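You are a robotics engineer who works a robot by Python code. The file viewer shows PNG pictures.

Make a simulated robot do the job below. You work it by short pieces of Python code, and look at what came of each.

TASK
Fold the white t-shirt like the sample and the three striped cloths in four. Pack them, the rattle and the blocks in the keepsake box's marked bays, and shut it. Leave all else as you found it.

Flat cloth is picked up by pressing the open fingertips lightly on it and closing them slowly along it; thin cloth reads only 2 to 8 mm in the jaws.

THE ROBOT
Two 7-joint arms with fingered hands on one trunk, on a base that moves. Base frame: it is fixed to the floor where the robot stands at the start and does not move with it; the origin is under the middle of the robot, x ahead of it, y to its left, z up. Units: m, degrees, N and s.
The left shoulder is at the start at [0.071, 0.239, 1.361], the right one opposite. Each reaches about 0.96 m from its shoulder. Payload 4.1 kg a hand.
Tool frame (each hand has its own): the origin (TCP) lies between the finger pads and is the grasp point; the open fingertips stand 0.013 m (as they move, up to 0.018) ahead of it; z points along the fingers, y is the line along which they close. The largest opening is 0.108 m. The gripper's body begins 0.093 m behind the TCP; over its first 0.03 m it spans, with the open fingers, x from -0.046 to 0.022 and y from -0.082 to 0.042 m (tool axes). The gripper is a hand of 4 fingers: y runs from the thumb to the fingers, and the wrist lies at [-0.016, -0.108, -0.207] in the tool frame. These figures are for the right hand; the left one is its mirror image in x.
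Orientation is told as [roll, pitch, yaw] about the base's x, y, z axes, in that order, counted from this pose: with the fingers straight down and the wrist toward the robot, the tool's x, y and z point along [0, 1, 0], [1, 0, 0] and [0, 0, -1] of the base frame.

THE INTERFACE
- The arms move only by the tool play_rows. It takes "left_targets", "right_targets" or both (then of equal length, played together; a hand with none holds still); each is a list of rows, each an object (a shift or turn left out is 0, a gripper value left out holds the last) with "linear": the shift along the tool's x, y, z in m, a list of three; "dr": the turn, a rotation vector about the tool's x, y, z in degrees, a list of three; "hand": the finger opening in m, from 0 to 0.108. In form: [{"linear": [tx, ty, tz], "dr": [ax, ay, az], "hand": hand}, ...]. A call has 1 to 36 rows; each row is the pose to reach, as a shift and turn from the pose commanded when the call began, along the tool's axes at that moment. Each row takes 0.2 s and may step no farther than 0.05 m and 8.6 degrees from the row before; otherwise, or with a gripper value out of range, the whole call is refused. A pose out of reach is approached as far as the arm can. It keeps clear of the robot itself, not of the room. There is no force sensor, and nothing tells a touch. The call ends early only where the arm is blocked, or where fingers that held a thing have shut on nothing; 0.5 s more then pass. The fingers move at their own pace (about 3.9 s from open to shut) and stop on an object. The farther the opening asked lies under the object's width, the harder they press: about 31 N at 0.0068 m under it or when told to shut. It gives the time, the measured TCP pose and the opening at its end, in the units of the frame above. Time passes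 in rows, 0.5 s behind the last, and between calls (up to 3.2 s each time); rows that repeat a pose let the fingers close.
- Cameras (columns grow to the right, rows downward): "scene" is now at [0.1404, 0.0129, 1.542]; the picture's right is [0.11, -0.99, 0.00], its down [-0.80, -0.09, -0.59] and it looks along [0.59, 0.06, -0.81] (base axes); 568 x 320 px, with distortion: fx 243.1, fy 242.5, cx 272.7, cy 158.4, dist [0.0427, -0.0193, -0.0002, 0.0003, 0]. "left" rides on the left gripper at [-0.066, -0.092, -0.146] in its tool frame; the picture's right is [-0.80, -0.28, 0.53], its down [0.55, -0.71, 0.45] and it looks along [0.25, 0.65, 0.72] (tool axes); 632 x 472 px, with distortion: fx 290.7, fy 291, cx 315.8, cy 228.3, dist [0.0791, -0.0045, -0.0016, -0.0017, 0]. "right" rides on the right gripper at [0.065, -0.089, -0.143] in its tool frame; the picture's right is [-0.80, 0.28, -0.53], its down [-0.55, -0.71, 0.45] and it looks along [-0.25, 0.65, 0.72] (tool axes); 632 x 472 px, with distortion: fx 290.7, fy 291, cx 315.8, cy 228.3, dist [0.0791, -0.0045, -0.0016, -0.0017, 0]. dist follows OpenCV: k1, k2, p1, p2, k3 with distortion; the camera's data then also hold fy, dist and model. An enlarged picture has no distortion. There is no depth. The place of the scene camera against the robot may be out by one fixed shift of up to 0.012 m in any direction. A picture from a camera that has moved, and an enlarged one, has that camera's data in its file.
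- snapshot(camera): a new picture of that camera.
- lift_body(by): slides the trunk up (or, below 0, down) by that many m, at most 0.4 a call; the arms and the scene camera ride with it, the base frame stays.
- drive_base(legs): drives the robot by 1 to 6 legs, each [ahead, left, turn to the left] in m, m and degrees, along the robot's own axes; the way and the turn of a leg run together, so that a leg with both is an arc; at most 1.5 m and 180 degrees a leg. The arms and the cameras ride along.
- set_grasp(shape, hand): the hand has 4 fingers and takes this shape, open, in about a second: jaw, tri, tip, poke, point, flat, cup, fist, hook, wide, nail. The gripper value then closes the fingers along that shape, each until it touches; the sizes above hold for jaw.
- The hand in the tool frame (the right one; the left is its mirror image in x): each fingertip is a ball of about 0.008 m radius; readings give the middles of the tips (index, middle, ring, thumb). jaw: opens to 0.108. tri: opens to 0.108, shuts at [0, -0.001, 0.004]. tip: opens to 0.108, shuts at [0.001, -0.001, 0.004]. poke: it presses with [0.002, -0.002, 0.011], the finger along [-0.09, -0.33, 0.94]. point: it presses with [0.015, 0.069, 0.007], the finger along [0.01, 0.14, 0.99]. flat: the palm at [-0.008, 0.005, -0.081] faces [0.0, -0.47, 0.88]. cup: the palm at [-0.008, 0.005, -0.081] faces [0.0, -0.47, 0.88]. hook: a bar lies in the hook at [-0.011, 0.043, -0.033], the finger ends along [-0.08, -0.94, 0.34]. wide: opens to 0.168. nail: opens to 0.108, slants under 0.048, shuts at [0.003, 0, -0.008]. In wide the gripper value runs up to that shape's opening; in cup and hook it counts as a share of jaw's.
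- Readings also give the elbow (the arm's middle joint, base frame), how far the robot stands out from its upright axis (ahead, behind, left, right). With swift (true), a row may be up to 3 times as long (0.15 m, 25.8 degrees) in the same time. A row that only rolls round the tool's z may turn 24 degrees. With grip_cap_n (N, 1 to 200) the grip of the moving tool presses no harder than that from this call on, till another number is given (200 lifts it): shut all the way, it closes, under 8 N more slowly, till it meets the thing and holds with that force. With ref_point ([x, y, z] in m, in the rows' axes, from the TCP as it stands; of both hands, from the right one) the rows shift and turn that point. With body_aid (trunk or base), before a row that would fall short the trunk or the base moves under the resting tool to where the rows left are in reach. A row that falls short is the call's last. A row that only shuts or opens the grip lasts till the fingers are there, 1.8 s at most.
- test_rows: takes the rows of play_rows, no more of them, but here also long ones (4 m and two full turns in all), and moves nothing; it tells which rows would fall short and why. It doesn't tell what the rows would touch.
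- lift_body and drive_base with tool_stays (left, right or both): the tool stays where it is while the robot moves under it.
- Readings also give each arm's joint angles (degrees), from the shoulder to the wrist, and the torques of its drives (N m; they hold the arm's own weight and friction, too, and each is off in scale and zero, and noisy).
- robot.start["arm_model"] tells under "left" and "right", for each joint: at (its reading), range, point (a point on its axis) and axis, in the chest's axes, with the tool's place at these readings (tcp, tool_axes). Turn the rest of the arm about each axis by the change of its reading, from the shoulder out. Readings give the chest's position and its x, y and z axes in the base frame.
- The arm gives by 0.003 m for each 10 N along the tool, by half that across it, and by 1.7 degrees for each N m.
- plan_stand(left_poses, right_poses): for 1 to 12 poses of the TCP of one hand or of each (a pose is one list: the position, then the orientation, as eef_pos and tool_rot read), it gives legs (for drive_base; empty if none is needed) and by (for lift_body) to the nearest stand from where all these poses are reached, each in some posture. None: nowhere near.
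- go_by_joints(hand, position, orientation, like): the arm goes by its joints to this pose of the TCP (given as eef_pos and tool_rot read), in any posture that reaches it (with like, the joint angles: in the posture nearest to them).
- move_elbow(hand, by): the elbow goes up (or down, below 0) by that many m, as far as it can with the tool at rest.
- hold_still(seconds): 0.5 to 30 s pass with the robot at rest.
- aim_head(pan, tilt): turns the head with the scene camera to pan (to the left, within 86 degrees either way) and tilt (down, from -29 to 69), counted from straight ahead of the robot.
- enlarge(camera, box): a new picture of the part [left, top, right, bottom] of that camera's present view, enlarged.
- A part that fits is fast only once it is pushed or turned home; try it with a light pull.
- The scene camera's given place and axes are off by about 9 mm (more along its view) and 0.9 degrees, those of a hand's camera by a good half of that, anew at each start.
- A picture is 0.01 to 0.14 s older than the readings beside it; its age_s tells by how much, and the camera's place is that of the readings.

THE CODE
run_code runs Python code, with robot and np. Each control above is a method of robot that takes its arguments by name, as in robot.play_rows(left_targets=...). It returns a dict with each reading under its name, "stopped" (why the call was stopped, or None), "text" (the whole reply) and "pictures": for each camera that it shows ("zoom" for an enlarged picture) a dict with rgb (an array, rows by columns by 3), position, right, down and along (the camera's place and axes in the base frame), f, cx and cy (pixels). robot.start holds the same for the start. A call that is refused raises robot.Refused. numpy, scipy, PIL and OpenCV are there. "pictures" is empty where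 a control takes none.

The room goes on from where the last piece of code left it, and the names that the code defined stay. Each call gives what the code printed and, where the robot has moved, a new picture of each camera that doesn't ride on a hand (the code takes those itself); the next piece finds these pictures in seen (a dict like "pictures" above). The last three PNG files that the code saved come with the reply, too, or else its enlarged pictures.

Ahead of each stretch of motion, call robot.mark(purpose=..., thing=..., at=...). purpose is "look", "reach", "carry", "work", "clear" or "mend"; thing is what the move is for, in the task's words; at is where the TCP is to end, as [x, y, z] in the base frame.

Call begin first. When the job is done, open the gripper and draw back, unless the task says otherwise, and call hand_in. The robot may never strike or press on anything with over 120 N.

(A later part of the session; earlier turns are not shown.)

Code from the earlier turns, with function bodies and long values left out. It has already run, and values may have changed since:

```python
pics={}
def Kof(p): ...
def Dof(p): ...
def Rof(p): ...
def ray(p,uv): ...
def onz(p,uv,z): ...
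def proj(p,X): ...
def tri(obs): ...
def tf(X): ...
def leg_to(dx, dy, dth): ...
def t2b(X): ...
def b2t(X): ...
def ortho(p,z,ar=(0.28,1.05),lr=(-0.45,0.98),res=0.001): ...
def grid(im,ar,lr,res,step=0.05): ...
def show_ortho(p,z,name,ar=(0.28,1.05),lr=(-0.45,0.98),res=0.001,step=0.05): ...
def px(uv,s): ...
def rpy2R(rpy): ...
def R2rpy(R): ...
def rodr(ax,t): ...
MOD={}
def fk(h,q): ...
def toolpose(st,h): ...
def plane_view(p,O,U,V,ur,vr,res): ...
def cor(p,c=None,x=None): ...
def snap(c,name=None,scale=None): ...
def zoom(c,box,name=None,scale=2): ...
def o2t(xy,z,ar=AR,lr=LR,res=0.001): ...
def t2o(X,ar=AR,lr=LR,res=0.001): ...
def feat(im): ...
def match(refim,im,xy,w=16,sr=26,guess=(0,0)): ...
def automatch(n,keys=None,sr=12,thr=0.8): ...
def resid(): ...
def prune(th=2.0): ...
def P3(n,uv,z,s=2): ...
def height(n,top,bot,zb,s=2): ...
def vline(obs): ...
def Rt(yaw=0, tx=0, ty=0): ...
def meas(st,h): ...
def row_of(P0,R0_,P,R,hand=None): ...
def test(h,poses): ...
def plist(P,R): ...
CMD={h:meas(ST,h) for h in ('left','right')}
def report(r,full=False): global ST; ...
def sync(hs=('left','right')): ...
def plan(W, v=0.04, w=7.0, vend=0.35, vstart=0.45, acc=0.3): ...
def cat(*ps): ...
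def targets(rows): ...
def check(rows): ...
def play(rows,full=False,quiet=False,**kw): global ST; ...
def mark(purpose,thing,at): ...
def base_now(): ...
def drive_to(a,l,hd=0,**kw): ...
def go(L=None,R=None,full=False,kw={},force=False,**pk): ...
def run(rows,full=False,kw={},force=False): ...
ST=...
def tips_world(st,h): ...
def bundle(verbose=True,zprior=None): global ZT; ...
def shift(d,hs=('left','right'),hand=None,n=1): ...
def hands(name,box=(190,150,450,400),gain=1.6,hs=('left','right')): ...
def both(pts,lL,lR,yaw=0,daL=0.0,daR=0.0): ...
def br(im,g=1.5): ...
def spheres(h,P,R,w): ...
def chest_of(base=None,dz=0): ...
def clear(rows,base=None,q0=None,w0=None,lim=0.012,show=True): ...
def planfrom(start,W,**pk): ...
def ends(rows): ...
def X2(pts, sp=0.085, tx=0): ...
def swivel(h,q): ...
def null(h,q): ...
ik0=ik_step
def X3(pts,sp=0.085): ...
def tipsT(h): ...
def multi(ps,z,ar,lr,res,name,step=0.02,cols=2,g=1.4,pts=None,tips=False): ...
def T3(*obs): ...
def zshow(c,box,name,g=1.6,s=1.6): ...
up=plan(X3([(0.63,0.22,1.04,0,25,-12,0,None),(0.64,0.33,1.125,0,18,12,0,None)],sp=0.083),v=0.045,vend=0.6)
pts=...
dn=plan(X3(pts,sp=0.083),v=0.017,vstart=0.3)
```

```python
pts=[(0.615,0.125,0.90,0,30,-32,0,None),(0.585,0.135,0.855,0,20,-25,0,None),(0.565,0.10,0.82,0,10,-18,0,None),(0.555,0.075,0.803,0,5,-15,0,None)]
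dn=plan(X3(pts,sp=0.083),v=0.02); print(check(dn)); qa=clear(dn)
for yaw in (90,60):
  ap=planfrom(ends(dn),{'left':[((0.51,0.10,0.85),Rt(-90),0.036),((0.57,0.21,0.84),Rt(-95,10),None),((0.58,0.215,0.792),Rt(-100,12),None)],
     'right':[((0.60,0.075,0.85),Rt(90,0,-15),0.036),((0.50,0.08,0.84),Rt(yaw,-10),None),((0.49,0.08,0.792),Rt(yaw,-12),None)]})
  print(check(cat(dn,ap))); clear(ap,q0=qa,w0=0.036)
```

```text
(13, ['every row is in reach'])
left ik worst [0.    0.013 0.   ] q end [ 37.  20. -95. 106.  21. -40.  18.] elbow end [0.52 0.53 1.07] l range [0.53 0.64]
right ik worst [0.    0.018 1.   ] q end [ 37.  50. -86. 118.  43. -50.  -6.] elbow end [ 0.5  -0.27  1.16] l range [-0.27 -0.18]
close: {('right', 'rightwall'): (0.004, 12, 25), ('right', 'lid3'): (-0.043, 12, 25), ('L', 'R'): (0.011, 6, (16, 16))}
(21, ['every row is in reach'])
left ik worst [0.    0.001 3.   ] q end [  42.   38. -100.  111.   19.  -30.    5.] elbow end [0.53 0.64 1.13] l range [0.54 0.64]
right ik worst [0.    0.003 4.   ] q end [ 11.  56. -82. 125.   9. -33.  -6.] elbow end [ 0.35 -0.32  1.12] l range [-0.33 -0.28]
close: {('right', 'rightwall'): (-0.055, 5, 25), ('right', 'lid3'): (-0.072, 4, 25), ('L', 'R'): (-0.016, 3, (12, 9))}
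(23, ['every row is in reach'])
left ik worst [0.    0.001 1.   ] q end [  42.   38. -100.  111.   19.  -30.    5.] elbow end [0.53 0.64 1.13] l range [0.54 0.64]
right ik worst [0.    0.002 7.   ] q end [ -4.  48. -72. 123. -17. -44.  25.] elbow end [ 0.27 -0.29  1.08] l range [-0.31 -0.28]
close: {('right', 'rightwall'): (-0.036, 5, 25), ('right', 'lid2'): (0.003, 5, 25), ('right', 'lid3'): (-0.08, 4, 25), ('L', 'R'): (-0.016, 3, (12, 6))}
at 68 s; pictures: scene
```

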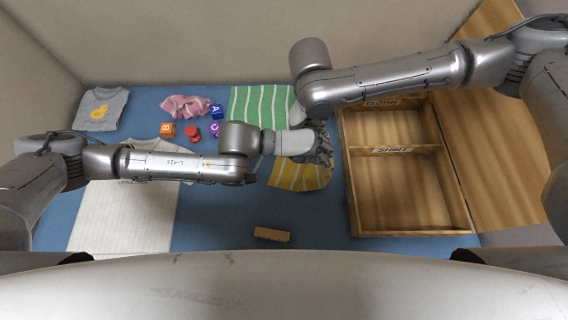

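```python
def q_sw(h,q,target):
    q=np.array(q,float); p,R,_,_=fk(h,q); m=MOD[h]['rng']
    for _ in range(200):
        s0=swivel(h,q)
        if abs(s0-target)<1: break
        n=null(h,q); g=(swivel(h,q+n*0.5)-s0)/0.5; q2=q+n*np.clip((target-s0)/g,-2,2)
        if (q2<m[:,0]+4).any() or (q2>m[:,1]-4).any(): break
        q=ik0(h,q2,p,R)[0]
    return q
def elbow_of(h,q,base=None):
    cp,cR=chest_of(base); return cp+cR@fk(h,q)[2][3]
for h in CMD:
    print(h,swivel(h,ST[h+'_joint angles']))
    for t in (60,45,30,15):
        q=q_sw(h,ST[h+'_joint angles'],t); print('  ',t,np.round(swivel(h,q)),np.round(q),np.round(elbow_of(h,q),2))
q0={'left':ST['left_joint angles'],'right':q_sw('right',ST['right_joint angles'],30)}
def X4(pts,sp=0.083):
    return {'left':[((a-sp/2,l,z),Rt(-90,0,tyL),g) for a,l,z,tyL,tyR,yR,g in pts],'right':[((a+sp/2,l,z),Rt(yR,0,tyR),g) for a,l,z,tyL,tyR,yR,g in pts]}
dn=plan(X4([(0.618,0.13,0.90,30,-30,90,None),(0.60,0.14,0.855,20,-22,90,None),(0.59,0.11,0.82,10,-14,90,None),(0.587,0.082,0.805,5,-10,90,None)]),v=0.02)
qa=clear(dn,q0=q0)
ap=planfrom(ends(dn),{'left':[((0.545,0.12,0.85),Rt(-90),0.036),((0.57,0.21,0.84),Rt(-95,10),None),((0.58,0.215,0.792),Rt(-100,12),None)],
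     'right':[((0.62,0.075,0.85),Rt(90,0,-10),0.036),((0.54,0.08,0.84),Rt(85,-10),None),((0.52,0.08,0.792),Rt(85,-12),None)]})
_=clear(ap,q0=qa,w0=0.036)
```

```text
left 69.70474579308893
   60 60.0 [ 30.  34. -73. 120.  58. -17. -21.] [0.48 0.62 1.08]
   45 45.0 [ 20.  28. -59. 120.  67. -32. -36.] [0.43 0.6  1.04]
   30 30.0 [ 11.  20. -48. 120.  68. -45. -43.] [0.38 0.56 1.01]
   15 16.0 [  4.  12. -39. 119.  66. -58. -49.] [0.33 0.51 0.99]
right 85.66313730833672
   60 61.0 [  43.   33.  -63.  121.   54. -106.   -5.] [ 0.56 -0.17  1.13]
   45 55.0 [  40.   30.  -59.  120.   51. -110.   -8.] [ 0.55 -0.16  1.11]
   30 55.0 [  40.   30.  -59.  120.   51. -110.   -8.] [ 0.55 -0.16  1.11]
   15 55.0 [  40.   30.  -59.  120.   51. -110.   -8.] [ 0.55 -0.16  1.11]
left ik worst [0.    0.016 0.   ] q end [ 41.  22. -96. 104.  25. -36.  18.] elbow end [0.54 0.54 1.09] l range [0.54 0.64]
right ik worst [ 0.     0.028 11.   ] q end [ 18.  39. -54. 114.  50. -66. -31.] elbow end [ 0.42 -0.24  1.07] l range [-0.24 -0.16]
close: {('right', 'lid2'): (-0.013, 11, 25), ('right', 'lid3'): (-0.01, 11, 25), ('L', 'R'): (0.011, 9, (16, 16))}
left ik worst [0.    0.001 4.   ] q end [  43.   38. -101.  111.   18.  -30.    7.] elbow end [0.54 0.63 1.14] l range [0.54 0.64]
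right ik worst [0.    0.003 4.   ] q end [ -7.  43. -53. 125.  27. -48. -33.] elbow end [ 0.25 -0.27  1.06] l range [-0.28 -0.25]
close: {('right', 'rightwall'): (-0.004, 4, 25), ('right', 'lid2'): (-0.025, 2, 25), ('right', 'lid3'): (-0.03, 2, 25), ('L', 'R'): (-0.012, 3, (8, 5))}
at 68 s; pictures: none, as the robot has not moved
```

```python
mark('mend','yellow striped cloth',(0.628,0.082,0.805))
d1=plan(X4([(0.618,0.135,0.905,25,-28,90,None),(0.605,0.15,0.865,15,-15,90,None)]),v=0.025)
qa=clear(d1)
q1=q_sw('right',qa['right'],12); print(np.round(q1),swivel('right',q1),elbow_of('right',q1),elbow_of('right',qa['right']))
d2=planfrom(ends(d1),X4([(0.593,0.118,0.825,10,-10,90,None),(0.587,0.085,0.805,5,-5,90,None)]),v=0.02)
qb=clear(d2,q0={'left':qa['left'],'right':q1})
run(d1)
r=robot.move_elbow(hand='right',by=float(elbow_of('right',q1)[2]-b2t(ST['right_elbow'])[2])); report(r,True); print(swivel('right',ST['right_joint angles']))
clear(d2)
```

```text
left ik worst [0.   0.01 6.  ] q end [ 42.  37. -94. 116.  25. -24.  16.] elbow end [0.53 0.63 1.13] l range [0.63 0.64]
right ik worst [0.    0.006 0.   ] q end [ 46.  41. -81. 117.  52. -59.  -3.] elbow end [ 0.56 -0.22  1.17] l range [-0.22 -0.18]
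close: {}
[  10.    7.  -32.  113.   30. -102.  -44.] 12.003160619696262 [ 0.3761 -0.0536  0.9888] [ 0.5574 -0.2188  1.1658]
left ik worst [0.    0.008 6.   ] q end [ 42.  22. -96. 105.  25. -36.  19.] elbow end [0.54 0.54 1.09] l range [0.54 0.63]
right ik worst [0.    0.024 6.   ] q end [  2.  14. -23. 111.  42. -90. -58.] elbow end [ 0.32 -0.11  0.99] l range [-0.11 -0.06]
close: {}
L [0.5643 0.1488 0.8674] err mm [ 0.8 -1.2  2.4] deg [-0.2  0.2  0.4] w 0.0 elbow [0.53 0.63 1.13]
R [0.6448 0.1494 0.8649] err mm [-1.7 -0.6 -0.1] deg [ 0.1  0.1 -0.4] w 0.0 elbow [ 0.55 -0.22  1.17]
base [0.209 0.217] 0.5 chest z 1.3604 out [0.5, 0.29, 0.49, 0.5] t 69.6
L [0.5644 0.1496 0.8668] err mm [ 0.9 -0.4  1.8] deg [-0.1  0.3  0.4] w 0.0 elbow [0.53 0.63 1.13]
   q [42.1, 36.9, -94.0, 116.4, 24.6, -24.3, 16.6] tau [12.6, 2.07, 4.34, 7.88, -0.38, 1.17, 0.34] 
   tips [[-0.0105, 0.005, 0.0057], [0.011, 0.0022, 0.0051], [0.0277, 0.0008, 0.0014], [-0.0019, -0.0048, 0.0025]]
R [0.6444 0.1499 0.8648] err mm [-2.1 -0.1 -0.2] deg [-0.1  0.3 -0.4] w 0.0 elbow [ 0.38 -0.08  1.  ]
   q [12.1, 12.2, -35.6, 114.0, 34.2, -98.8, -39.6] tau [14.81, -1.05, 3.77, 7.54, -1.53, 0.89, -0.18] 
   tips [[0.0106, 0.0068, 0.0052], [-0.0126, 0.0039, 0.0052], [-0.0271, -0.0002, 0.0001], [0.0025, -0.0047, 0.0021]]
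base [0.209 0.217] 0.5 chest z 1.3605 out [0.51, 0.29, 0.49, 0.37] t 71.3
18.706222072141102
left ik worst [0.    0.005 0.   ] q end [ 42.  22. -96. 104.  25. -36.  19.] elbow end [0.54 0.54 1.09] l range [0.54 0.63]
right ik worst [0.    0.017 0.   ] q end [  3.  19. -28. 111.  45. -85. -54.] elbow end [ 0.33 -0.14  1.  ] l range [-0.14 -0.08]
close: {}
at 71 s; pictures: scene
```

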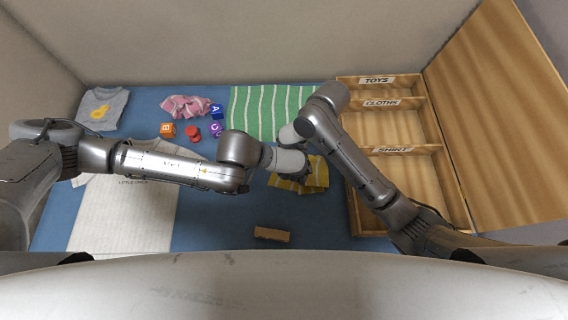

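```python
d2=plan(X4([(0.592,0.112,0.825,10,-10,90,None),(0.585,0.078,0.803,5,-5,90,None)]),v=0.02)
hold=lambda e,g,n,d=(0,0,0):{h:[(e[h][0]+np.array(d)*(i+1)/n,e[h][1],g) for i in range(n)] for h in e}
d3=hold(ends(d2),0.036,6,(0,-0.002,0.004))
d4=planfrom(ends(d3),{'left':[((0.54,0.085,0.85),Rt(-90),0.036),((0.565,0.22,0.865),Rt(-95,8),None)],'right':[((0.628,0.075,0.85),Rt(90,0,-5),0.036),((0.56,0.075,0.865),Rt(85,-8),None)]})
rows=cat(d2,d3,d4); clear(rows); run(rows)
zshow('scene',[235,140,345,225],'za',s=2); snap('left','l9',1.3);snap('right','r9',1.3)
multi([pics['za'],pics['l9'],pics['r9']],0.782,(0.46,0.72),(0.0,0.30),0.00055,'m1',cols=3,tips=True)
```

```text
left ik worst [0.    0.009 6.   ] q end [ 47.  42. -99. 124.  21. -39.  14.] elbow end [0.55 0.66 1.17] l range [0.53 0.66]
right ik worst [0.    0.028 6.   ] q end [-11.  22. -25. 133.  40. -83. -52.] elbow end [ 0.23 -0.15  1.  ] l range [-0.15 -0.09]
close: {('L', 'R'): (-0.017, 16, (12, 6))}
L [0.5643 0.2187 0.866 ] err mm [-0.7 -1.3  1. ] deg [0.1 0.1 0.1] w 0.0352 elbow [0.54 0.66 1.16]
R [0.5593 0.0745 0.8652] err mm [-0.7 -0.5  0.2] deg [ 0.2  0.2 -0.2] w 0.0371 elbow [ 0.22 -0.15  1.  ]
base [0.209 0.217] 0.5 chest z 1.3607 out [0.42, 0.29, 0.51, 0.44] t 77.2
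at 77 s; pictures: scene, l9.png, r9.png, m1.png
```

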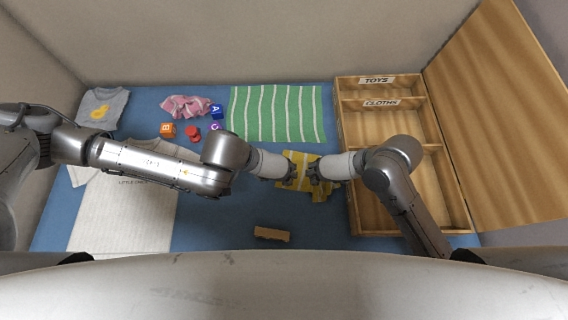

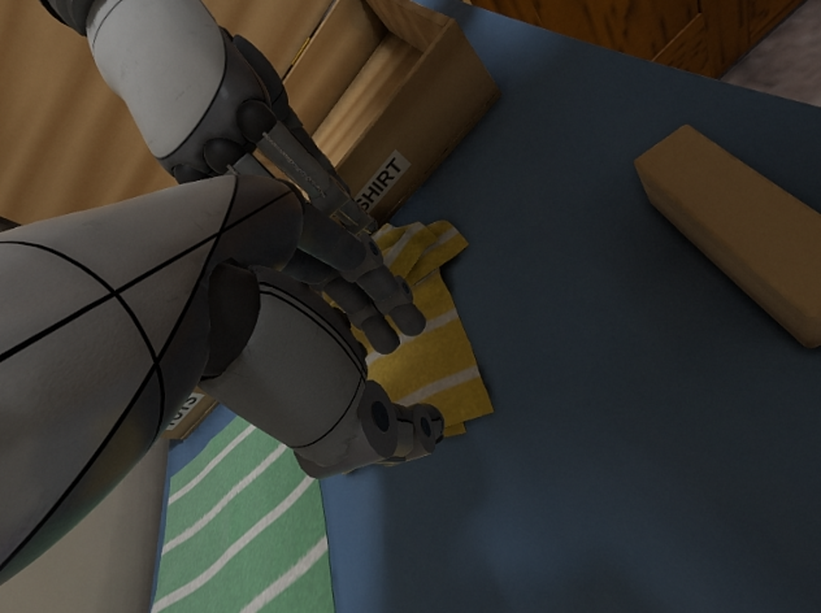

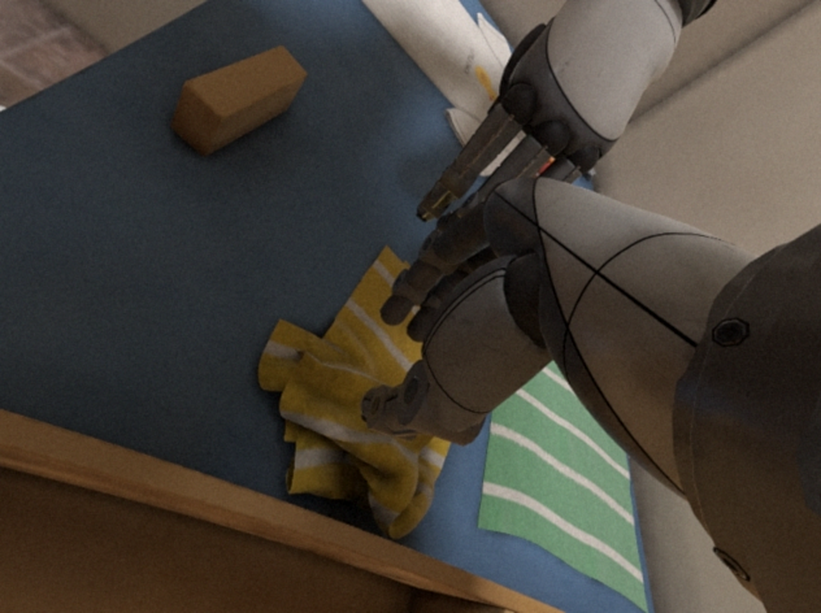

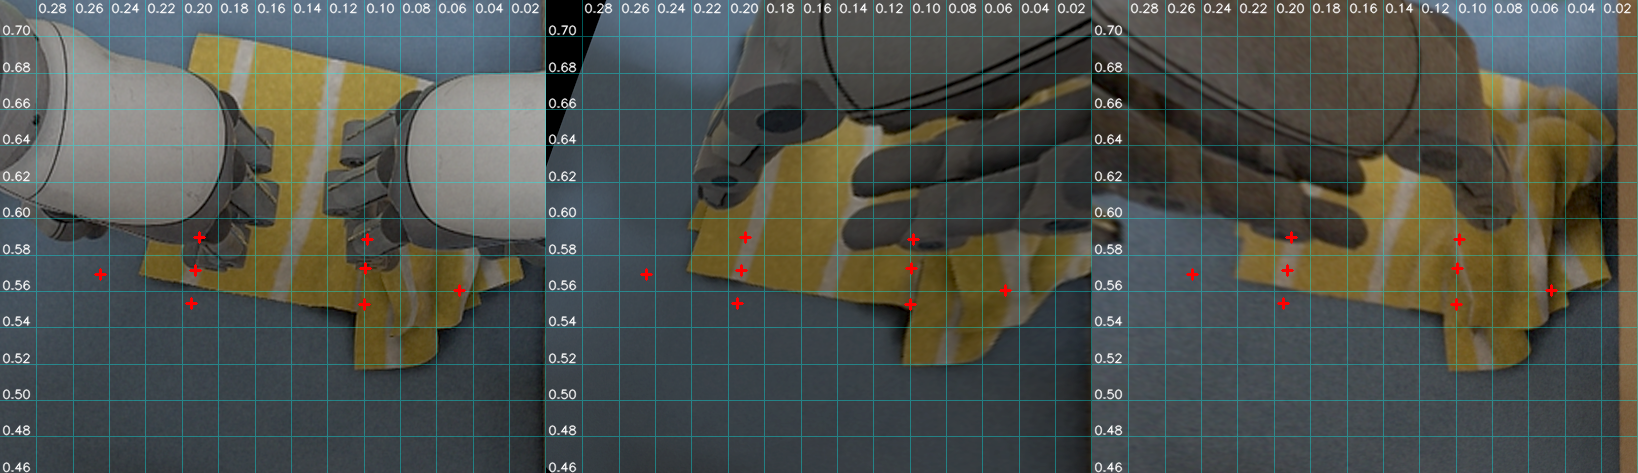

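```python
zshow('right',[170,215,340,400],'zc',g=1.9);zshow('left',[290,150,400,340],'zb',g=1.9);_=zshow('scene',[290,160,345,210],'za',s=2,g=1.9)
```

```text
at 77 s; pictures: zc.png, zb.png, za.png
```

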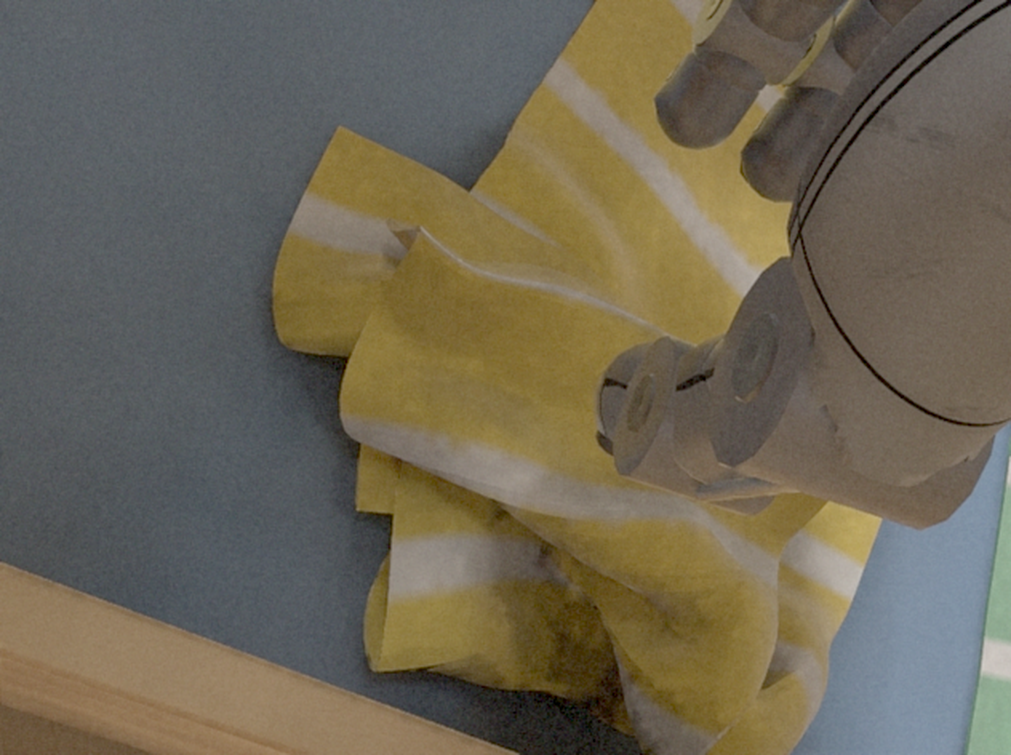

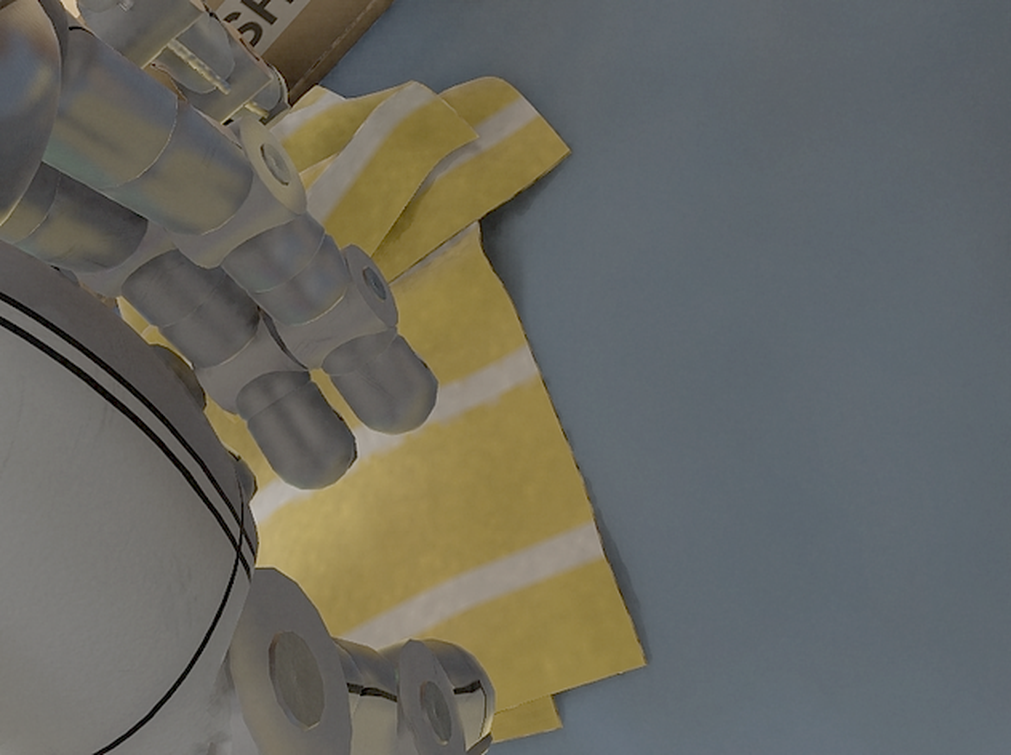

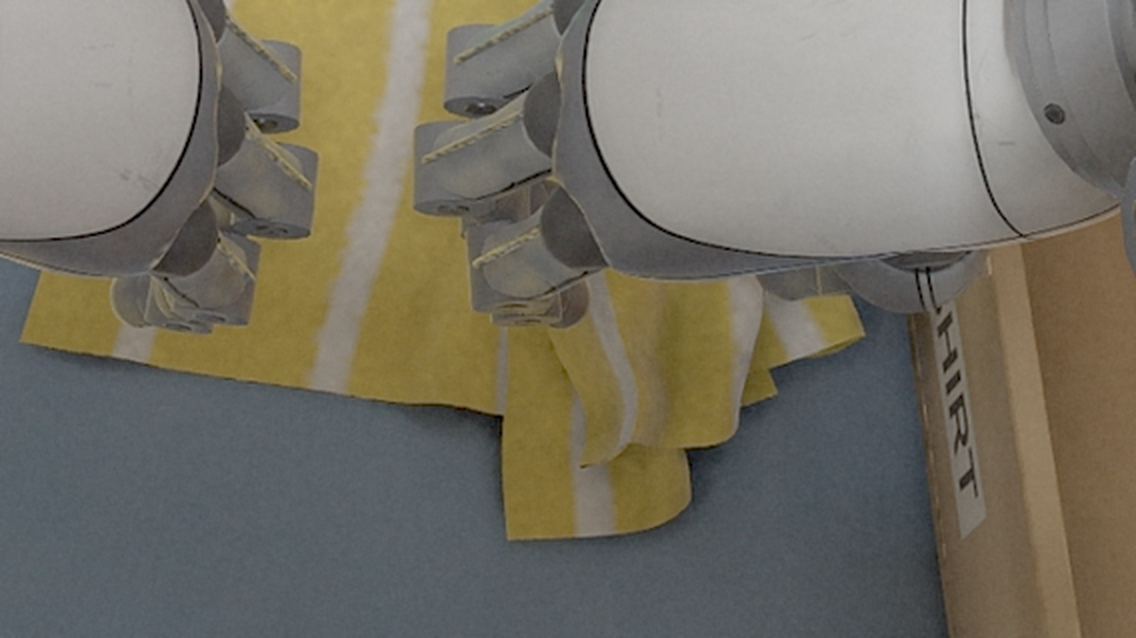

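```python
def spheres(h,P,R,w):
    hw=w/2+0.008; S=[(0.009,hw,0.004,.008),(-0.01,hw,0.004,.008),(-0.028,hw,0,.008),(0,-hw,0.003,.008)]
    for x,e in ((0.012,-0.006),(-0.012,0.006),(-0.034,-0.002)): S+=[(x*0.9,hw*0.8+0.016+e/2,-0.018,.011),(x,hw*0.5+0.03+e,-0.04,.012),(x,0.028,-0.072,.015)]
    S+=[(0,-hw*0.8-0.012,-0.015,.012),(-0.003,-hw*0.55-0.024,-0.04,.017),(-0.003,-0.033,-0.07,.024),(-0.013,-0.008,-0.10,.036),(-0.014,-0.048,-0.125,.038),(-0.016,-0.075,-0.163,.046),(-0.016,-0.108,-0.207,.065),(0.065,-0.089,-0.143,.024)]
    S=np.array(S,float)
    if h=='left': S[:,0]*=-1
    return P+S[:,:3]@R.T,S[:,3]
_clear=clear
import io,contextlib,ast
def run(rows,full=False,kw={},force=False,ok=()):
    n,c=check(rows)
    if any('short' in x for x in c) and not force: raise RuntimeError('NOT RUN '+str(c))
    b=io.StringIO()
    with contextlib.redirect_stdout(b): _clear(rows)
    close=ast.literal_eval(b.getvalue().split('close: ')[1]); print('close',close)
    bad={k:v for k,v in close.items() if v[0]<0 and k[1] not in ok}
    if bad and not force: raise RuntimeError('NOT RUN, would touch '+str(bad))
    r=play(rows,full,**kw)
    if r['stopped']: raise RuntimeError('stopped: '+str(r['stopped']))
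    return r
mark('mend','yellow striped cloth',(0.521,0.081,0.79))
ap=plan({'left':[((0.573,0.197,0.825),Rt(-100),0.034),((0.5735,0.1945,0.7905),Rt(-100),None)],'right':[((0.524,0.08,0.83),Rt(88),0.042),((0.521,0.081,0.790),Rt(88),None)]},v=0.025,vend=0.15)
run(ap,full=True); hands('h5',box=(230,170,420,380),gain=1.9)
```

```text
close {('L', 'R'): (0.006, 4, (8, 11))}
L [0.5722 0.1924 0.7934] err mm [-1.3 -2.1  2.9] deg [-0.1  0.  -0.2] w 0.0339 elbow [0.58 0.6  1.16]
   q [51.9, 33.0, -104.9, 108.4, 39.6, -27.1, 4.8] tau [14.54, 3.9, 3.84, 3.83, -0.51, 0.19, 0.04] 
   tips [[-0.0078, 0.0241, 0.0036], [0.0089, 0.0241, 0.0035], [0.0279, 0.0246, 0.0], [0.0013, -0.0245, 0.0034]]
R [0.5195 0.0805 0.7923] err mm [-1.5 -0.5  2.3] deg [-0.1  0.  -0.3] w 0.0426 elbow [ 0.21 -0.15  1.  ]
   q [-13.2, 21.8, -27.7, 122.5, 44.1, -79.4, -57.0] tau [3.86, 3.67, 2.01, 6.32, -0.62, 0.36, -0.1] 
   tips [[0.0087, 0.0283, 0.0036], [-0.01, 0.0292, 0.0047], [-0.0278, 0.0291, 0.0015], [-0.0019, -0.0307, 0.0033]]
base [0.209 0.217] 0.5 chest z 1.3607 out [0.46, 0.29, 0.46, 0.44] t 79.1
at 79 s; pictures: scene, h5.png
```

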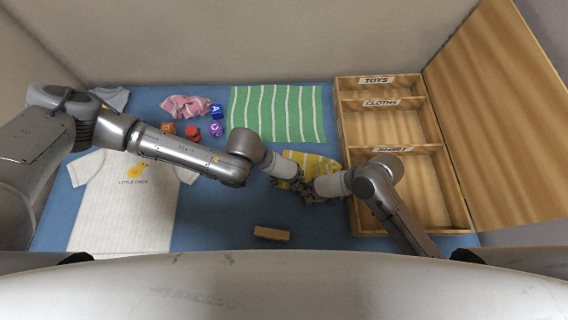

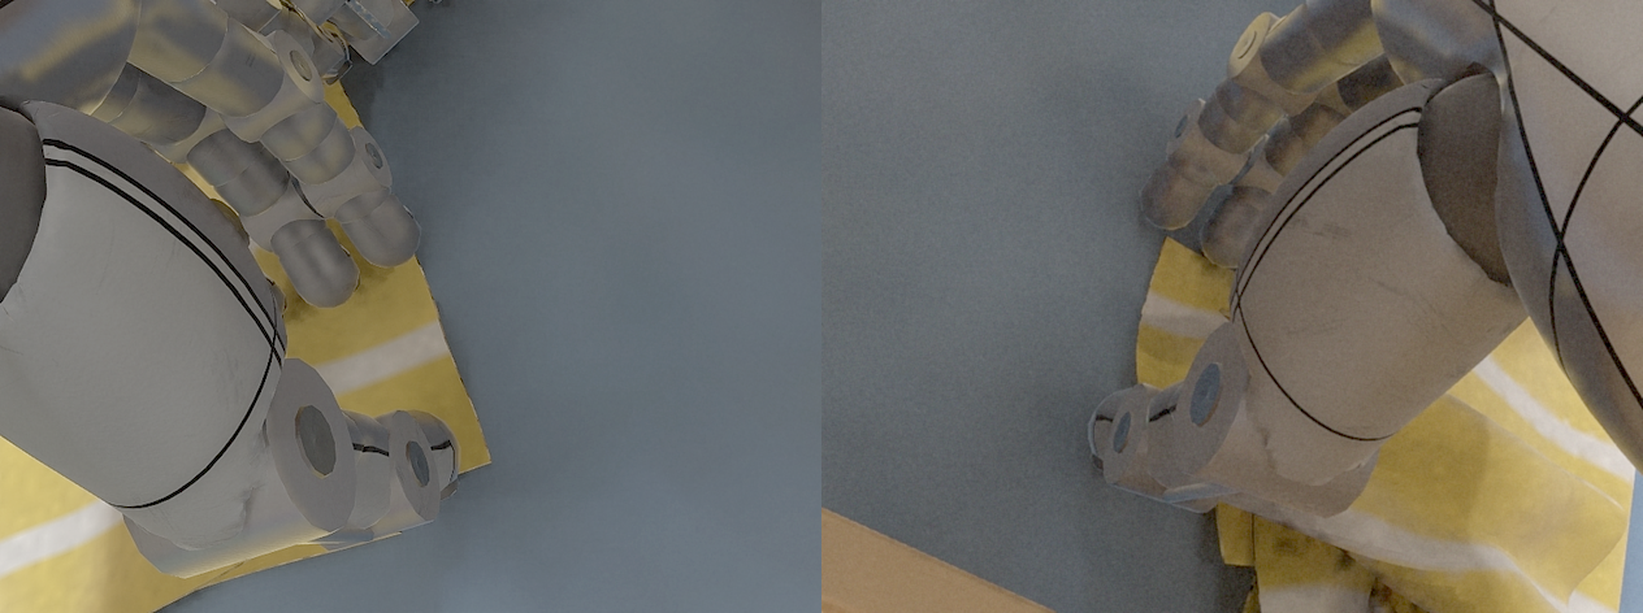

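```python
play(shift((0,0,0),hand=0,n=1),quiet=True)
up=plan({'left':[((0.575,0.22,0.85),Rt(-90),None),((0.58,0.31,0.92),Rt(-65),None)],'right':[((0.528,0.082,0.85),Rt(85),None),((0.57,0.08,0.92),Rt(60),None)]},v=0.03)
run(up,full=True)
snap('left','l9',1.3);snap('right','r9',1.3);_=zshow('scene',[200,120,360,225],'za',s=2)
```

```text
close {}
L [0.5784 0.3091 0.9208] err mm [-1.6 -0.9  0.8] deg [ 0.1 -0.1  0.2] w 0.0 elbow [0.47 0.74 1.18]
   q [35.4, 56.6, -84.9, 136.3, 18.2, -48.3, 35.0] tau [12.55, 7.11, 5.37, 6.36, -1.17, 0.5, 0.09] 
   tips [[-0.0088, 0.0016, 0.0033], [0.0081, 0.0019, 0.0043], [0.0271, 0.0003, 0.0001], [-0.0011, -0.0093, 0.0031]]
R [0.5691 0.0795 0.92  ] err mm [-0.9 -0.5  0. ] deg [ 0.   0.2 -0.3] w 0.0 elbow [ 0.23 -0.1   0.99]
   q [-11.1, 13.9, -21.8, 139.5, 30.1, -91.3, -26.9] tau [4.48, 1.55, 1.33, 7.88, -0.47, 0.68, 0.02] 
   tips [[0.0088, -0.002, 0.0023], [-0.0088, 0.0034, 0.0051], [-0.0265, -0.0004, -0.0003], [0.0011, -0.0085, 0.0041]]
base [0.209 0.217] 0.5 chest z 1.3604 out [0.43, 0.29, 0.6, 0.39] t 85.4
at 86 s; pictures: scene, l9.png, r9.png, za.png
```

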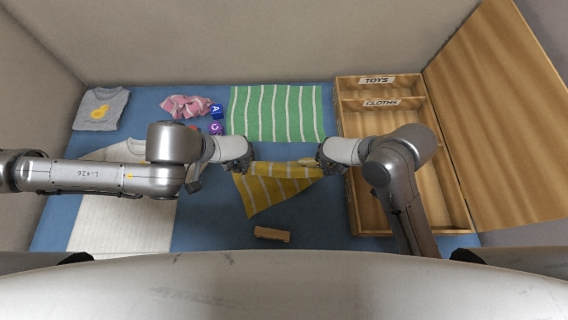

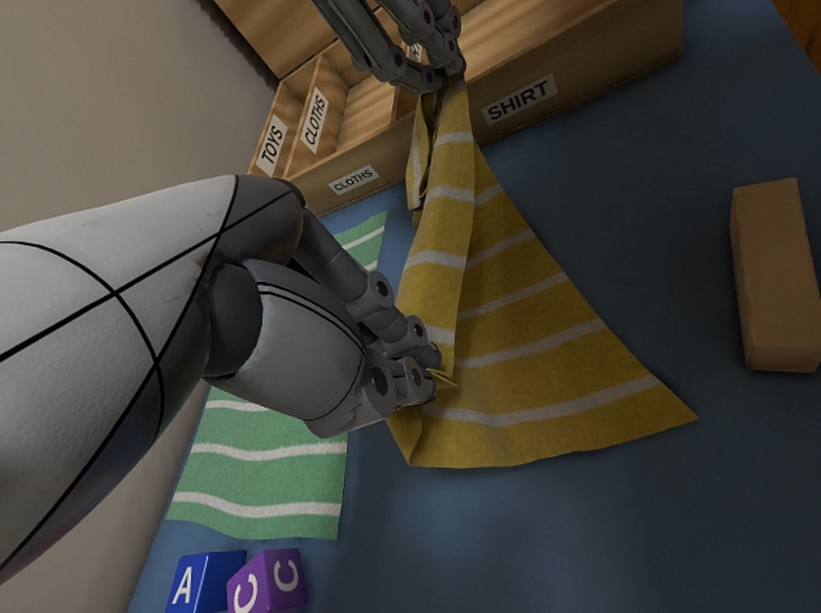

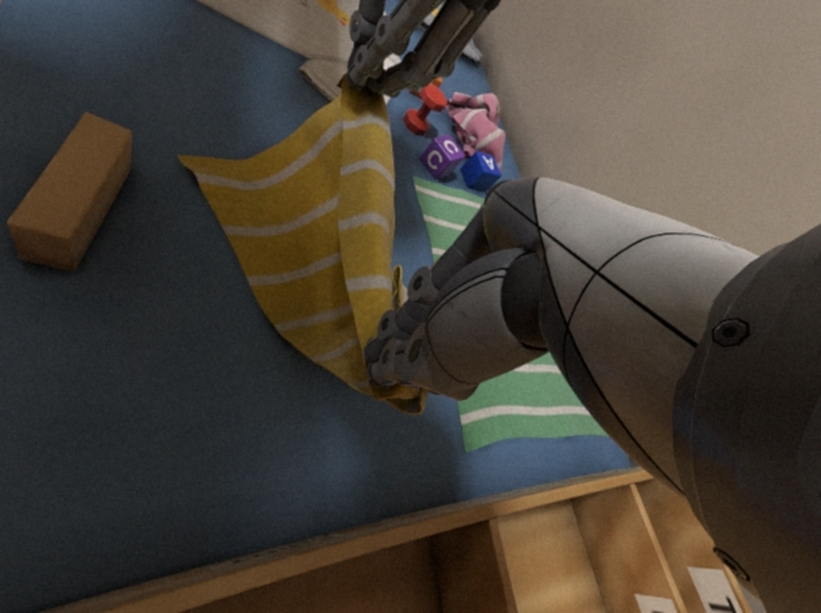

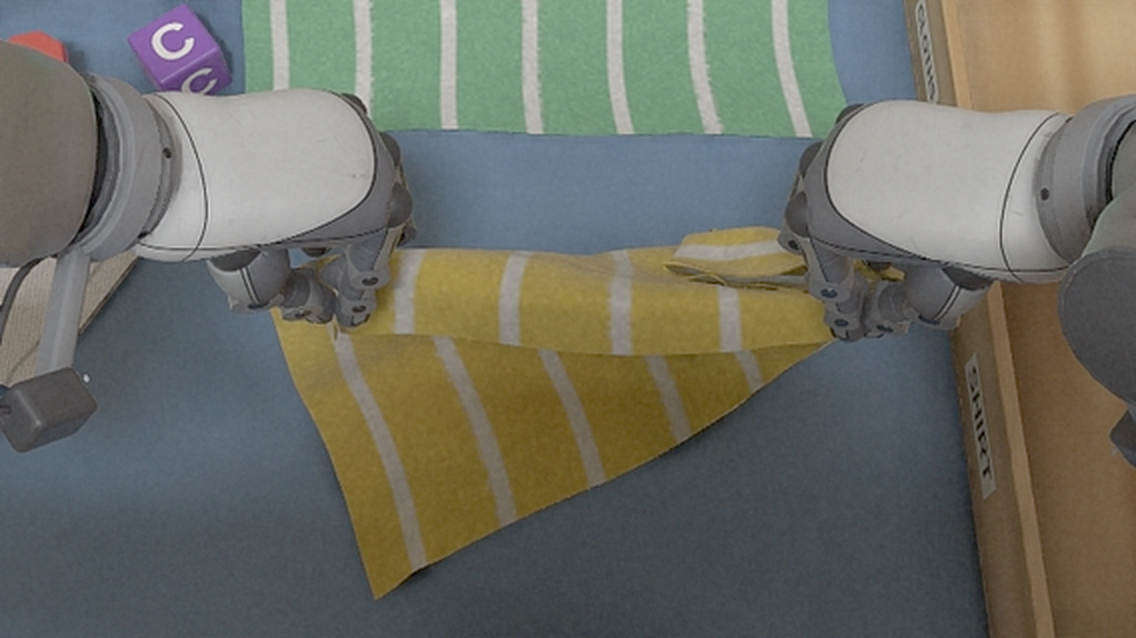

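```python
up=plan({'left':[((0.62,0.335,1.065),Rt(-35,0,15),None)],'right':[((0.62,0.10,1.065),Rt(35,0,15),None)]},v=0.035)
run(up,full=True)
snap('left','l9',1.3);snap('right','r9',1.3);_=zshow('scene',[180,90,380,225],'za',s=2)
```

```text
Traceback (most recent call last):
  File "code55", line 2, in <module>
    run(up,full=True)
    ~~~^^^^^^^^^^^^^^
  File "code53", line 12, in run
    if any('short' in x for x in c) and not force: raise RuntimeError('NOT RUN '+str(c))
                                                   ^^^^^^^^^^^^^^^^^^^^^^^^^^^^^^^^^^^^^
RuntimeError: NOT RUN ['left hand would fall short: row 6, 7 (row 6: joint 3, 4 at its end (1 is at the shoulder); short by 0.004 m and 1.0 degrees; another posture of the arm reaches the last pose; with body_aid the robot looks for a place from which the rows are in reach)', 'right hand would fall short: row 6, 7 (row 6: joint 3, 4 at its end (1 is at the shoulder); short by 0.007 m and 1.0 degrees; another posture of the arm reaches the last pose; with body_aid the robot looks for a place from which the rows are in reach)']
at 86 s; pictures: scene
```

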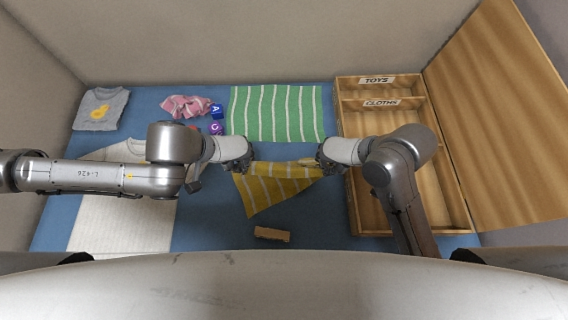

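```python
up=plan({'left':[((0.70,0.335,1.06),Rt(-30,0,10),None)],'right':[((0.70,0.10,1.06),Rt(30,0,10),None)]},v=0.035)
run(up,full=True)
snap('left','l9',1.3);snap('right','r9',1.3);_=zshow('scene',[180,60,380,195],'za',s=2)
```

```text
close {}
L [0.6987 0.3341 1.0614] err mm [-1.3 -0.9  1.4] deg [ 0.1 -0.1 -0.1] w 0.0 elbow [0.48 0.74 1.2 ]
   q [37.5, 57.5, -65.3, 142.2, 15.1, -68.7, 63.5] tau [14.13, 7.81, 6.36, 4.95, -1.55, 0.26, 0.11] 
   tips [[-0.0088, 0.0016, 0.0033], [0.0081, 0.0019, 0.0043], [0.0271, 0.0003, 0.0001], [-0.0017, -0.0071, 0.004]]
R [0.6991 0.0996 1.0599] err mm [-0.9 -0.4 -0.1] deg [ 0.2  0.  -0. ] w 0.0 elbow [ 0.38 -0.1   1.  ]
   q [10.6, 13.9, -24.8, 140.9, 14.1, -95.5, 11.6] tau [11.38, 1.53, 2.29, 6.2, -0.93, 1.04, 0.03] 
   tips [[0.0088, -0.002, 0.0023], [-0.0085, 0.0024, 0.0048], [-0.0265, -0.0004, -0.0003], [0.0011, -0.0085, 0.0041]]
base [0.209 0.217] 0.5 chest z 1.3607 out [0.54, 0.29, 0.6, 0.39] t 87.8
at 88 s; pictures: scene, l9.png, r9.png, za.png
```

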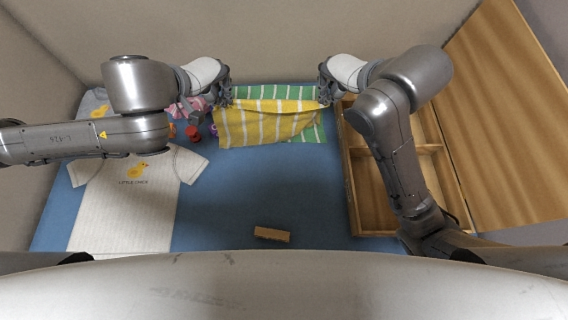

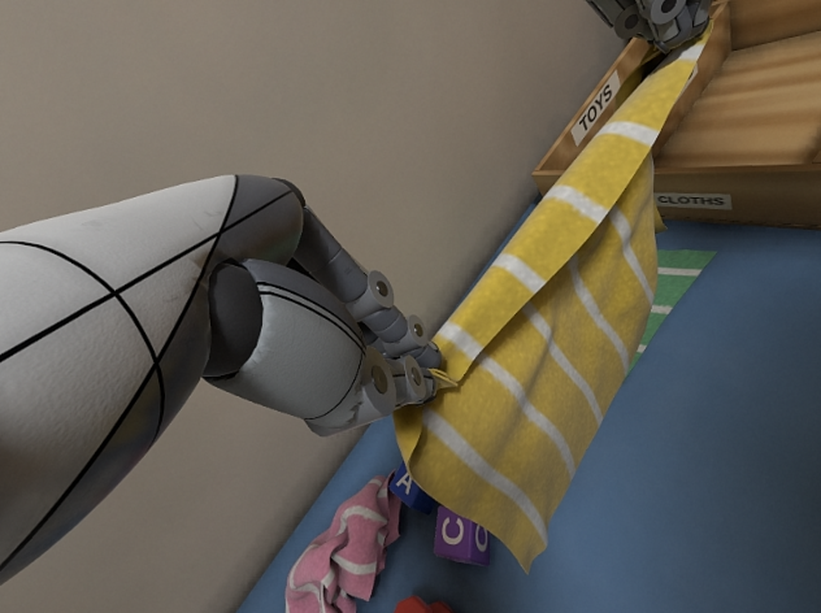

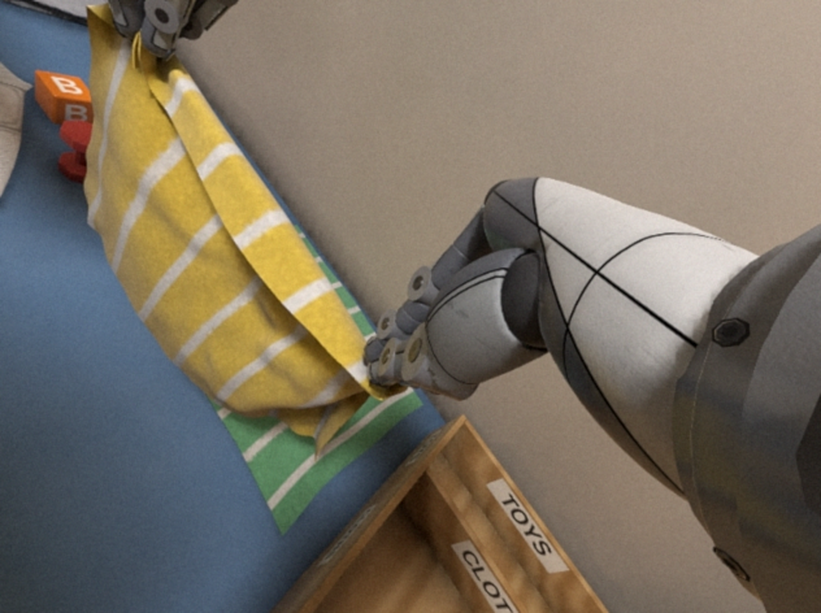

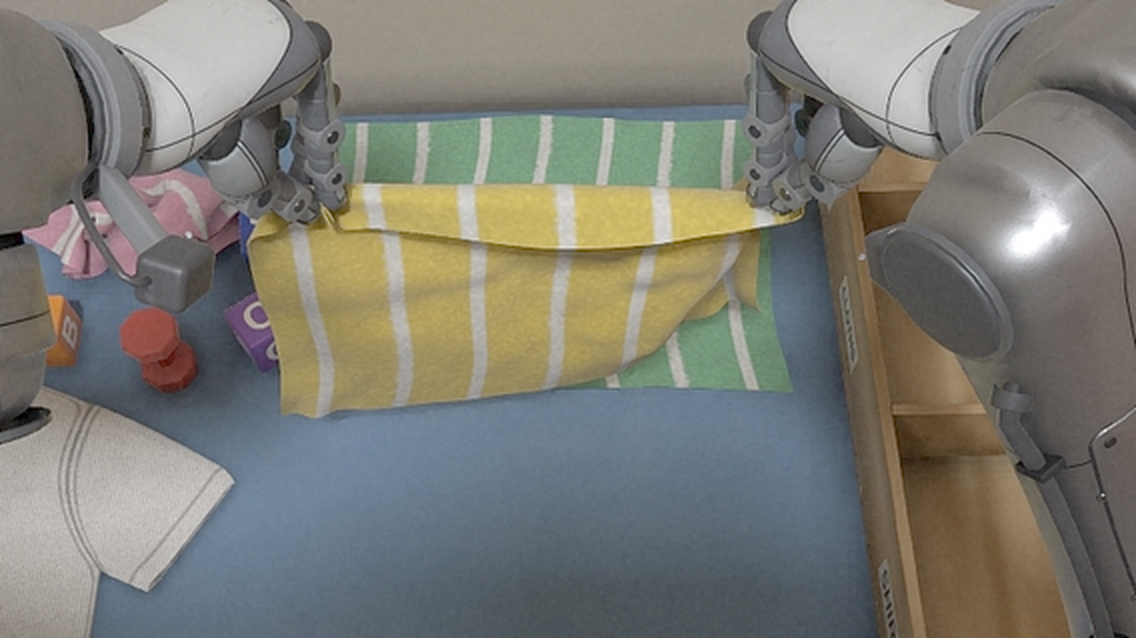

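```python
zshow('right',[130,220,340,380],'zc',g=1.5);zshow('left',[420,0,600,230],'zb',g=1.5);_=zshow('scene',[265,85,345,145],'za',s=2)
```

```text
at 93 s; pictures: zc.png, zb.png, za.png
```

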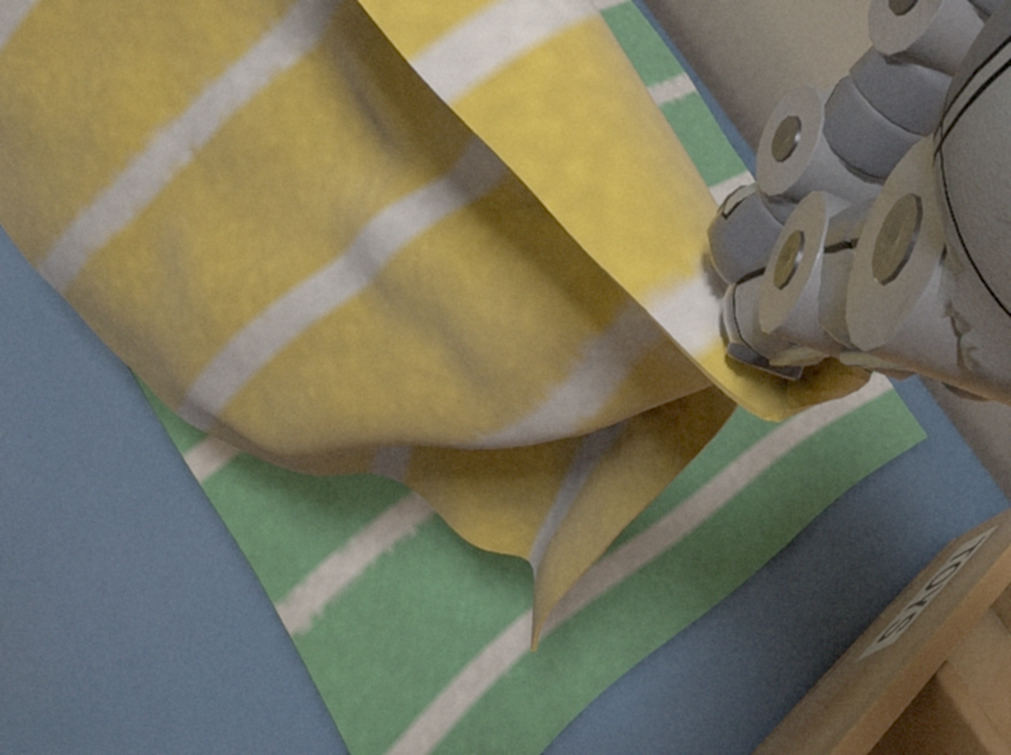

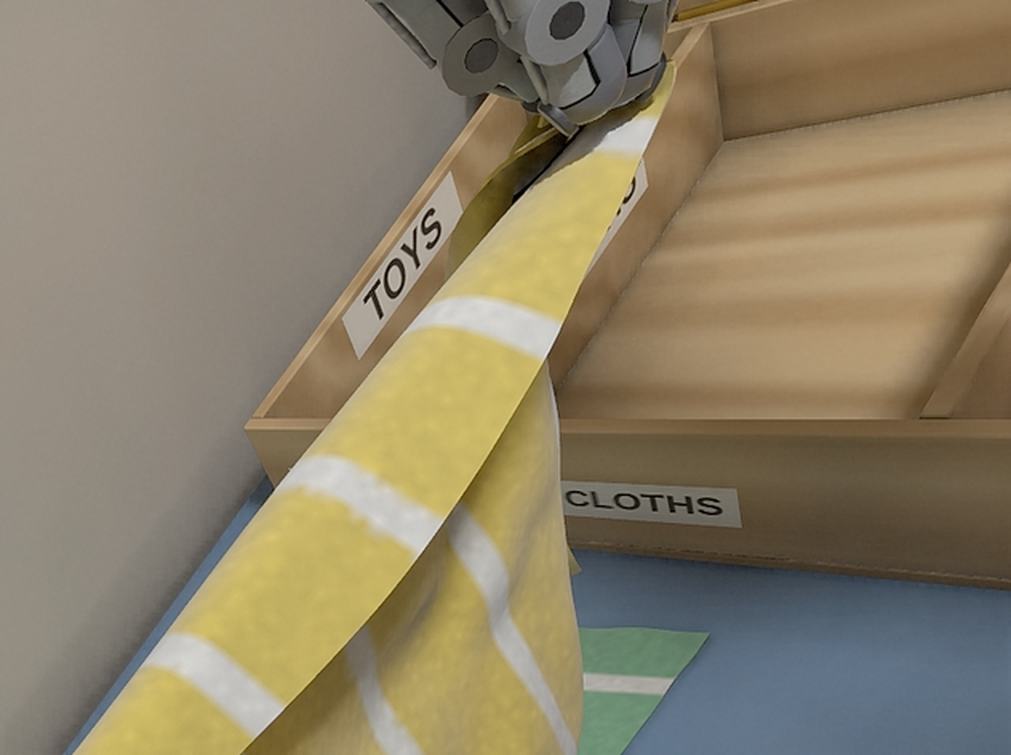

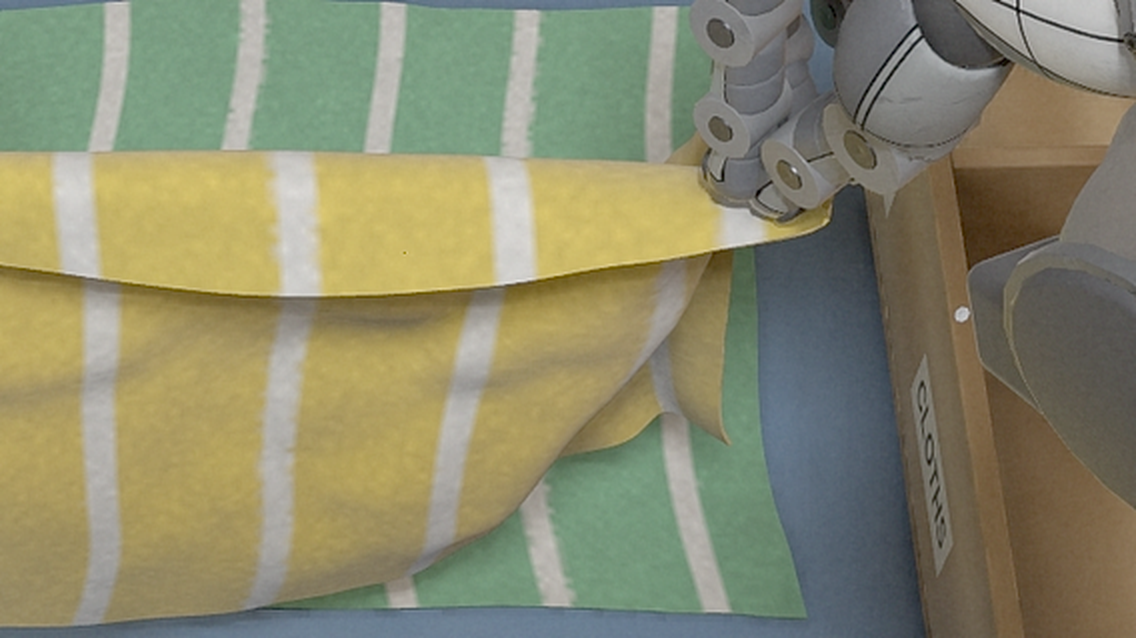

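```python
mark('mend','yellow striped cloth',(0.478,0.13,0.80))
def H2(pts,lL,lR):
    return {'left':[((a,lL+dl,z),Rt(-yw,0,ty),g) for a,z,dl,yw,ty,g in pts],'right':[((a,lR+dl,z),Rt(yw,0,ty),g) for a,z,dl,yw,ty,g in pts]}
dn=plan(H2([(0.70,1.025,-0.015,32,10,None),(0.645,0.975,0,40,5,None),(0.565,0.885,0,55,0,None),(0.505,0.825,0,70,0,None),(0.474,0.799,0,78,0,None)],0.365,0.128),v=0.022)
rows=cat(dn,hold(ends(dn),0.036,7,(0,0,0.002)))
clear(rows); run(rows,full=True)
snap('left','l9',1.3);snap('right','r9',1.3);_=zshow('scene',[190,125,370,245],'za',s=2)
```

```text
left ik worst [ 0.     0.007 18.   ] q end [ 22.  60. -95. 124.   4. -28.  23.] elbow end [0.39 0.76 1.17] l range [0.75 0.77]
right ik worst [ 0.     0.013 18.   ] q end [-12.  33. -49. 128.  28. -61. -28.] elbow end [ 0.22 -0.21  1.03] l range [-0.21 -0.1 ]
close: {}
close {}
L [0.4724 0.3644 0.8016] err mm [-1.6 -0.6  0.6] deg [-0.1  0.2 -0.1] w 0.0269 elbow [0.39 0.77 1.16]
   q [22.2, 60.0, -94.5, 125.0, 3.1, -28.7, 24.0] tau [7.21, 9.24, 3.0, 7.35, -0.94, 0.68, 0.11] 
   tips [[-0.009, 0.0209, 0.0039], [0.0098, 0.0226, 0.0032], [0.0271, 0.0157, 0.0003], [0.0005, -0.0204, 0.003]]
R [0.4733 0.1272 0.8012] err mm [-0.7 -0.8  0.2] deg [ 0.2  0.3 -0.1] w 0.0371 elbow [ 0.21 -0.21  1.03]
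   q [-12.2, 32.8, -48.9, 128.3, 28.3, -61.8, -28.1] tau [3.07, 3.28, 1.95, 8.61, -0.56, 0.66, 0.04] 
   tips [[0.0083, 0.0262, 0.004], [-0.0101, 0.0268, 0.0038], [-0.0287, 0.0255, -0.0002], [-0.0023, -0.0265, 0.0041]]
base [0.209 0.217] 0.5 chest z 1.3598 out [0.32, 0.29, 0.62, 0.51] t 99.2
at 99 s; pictures: scene, l9.png, r9.png, za.png
```

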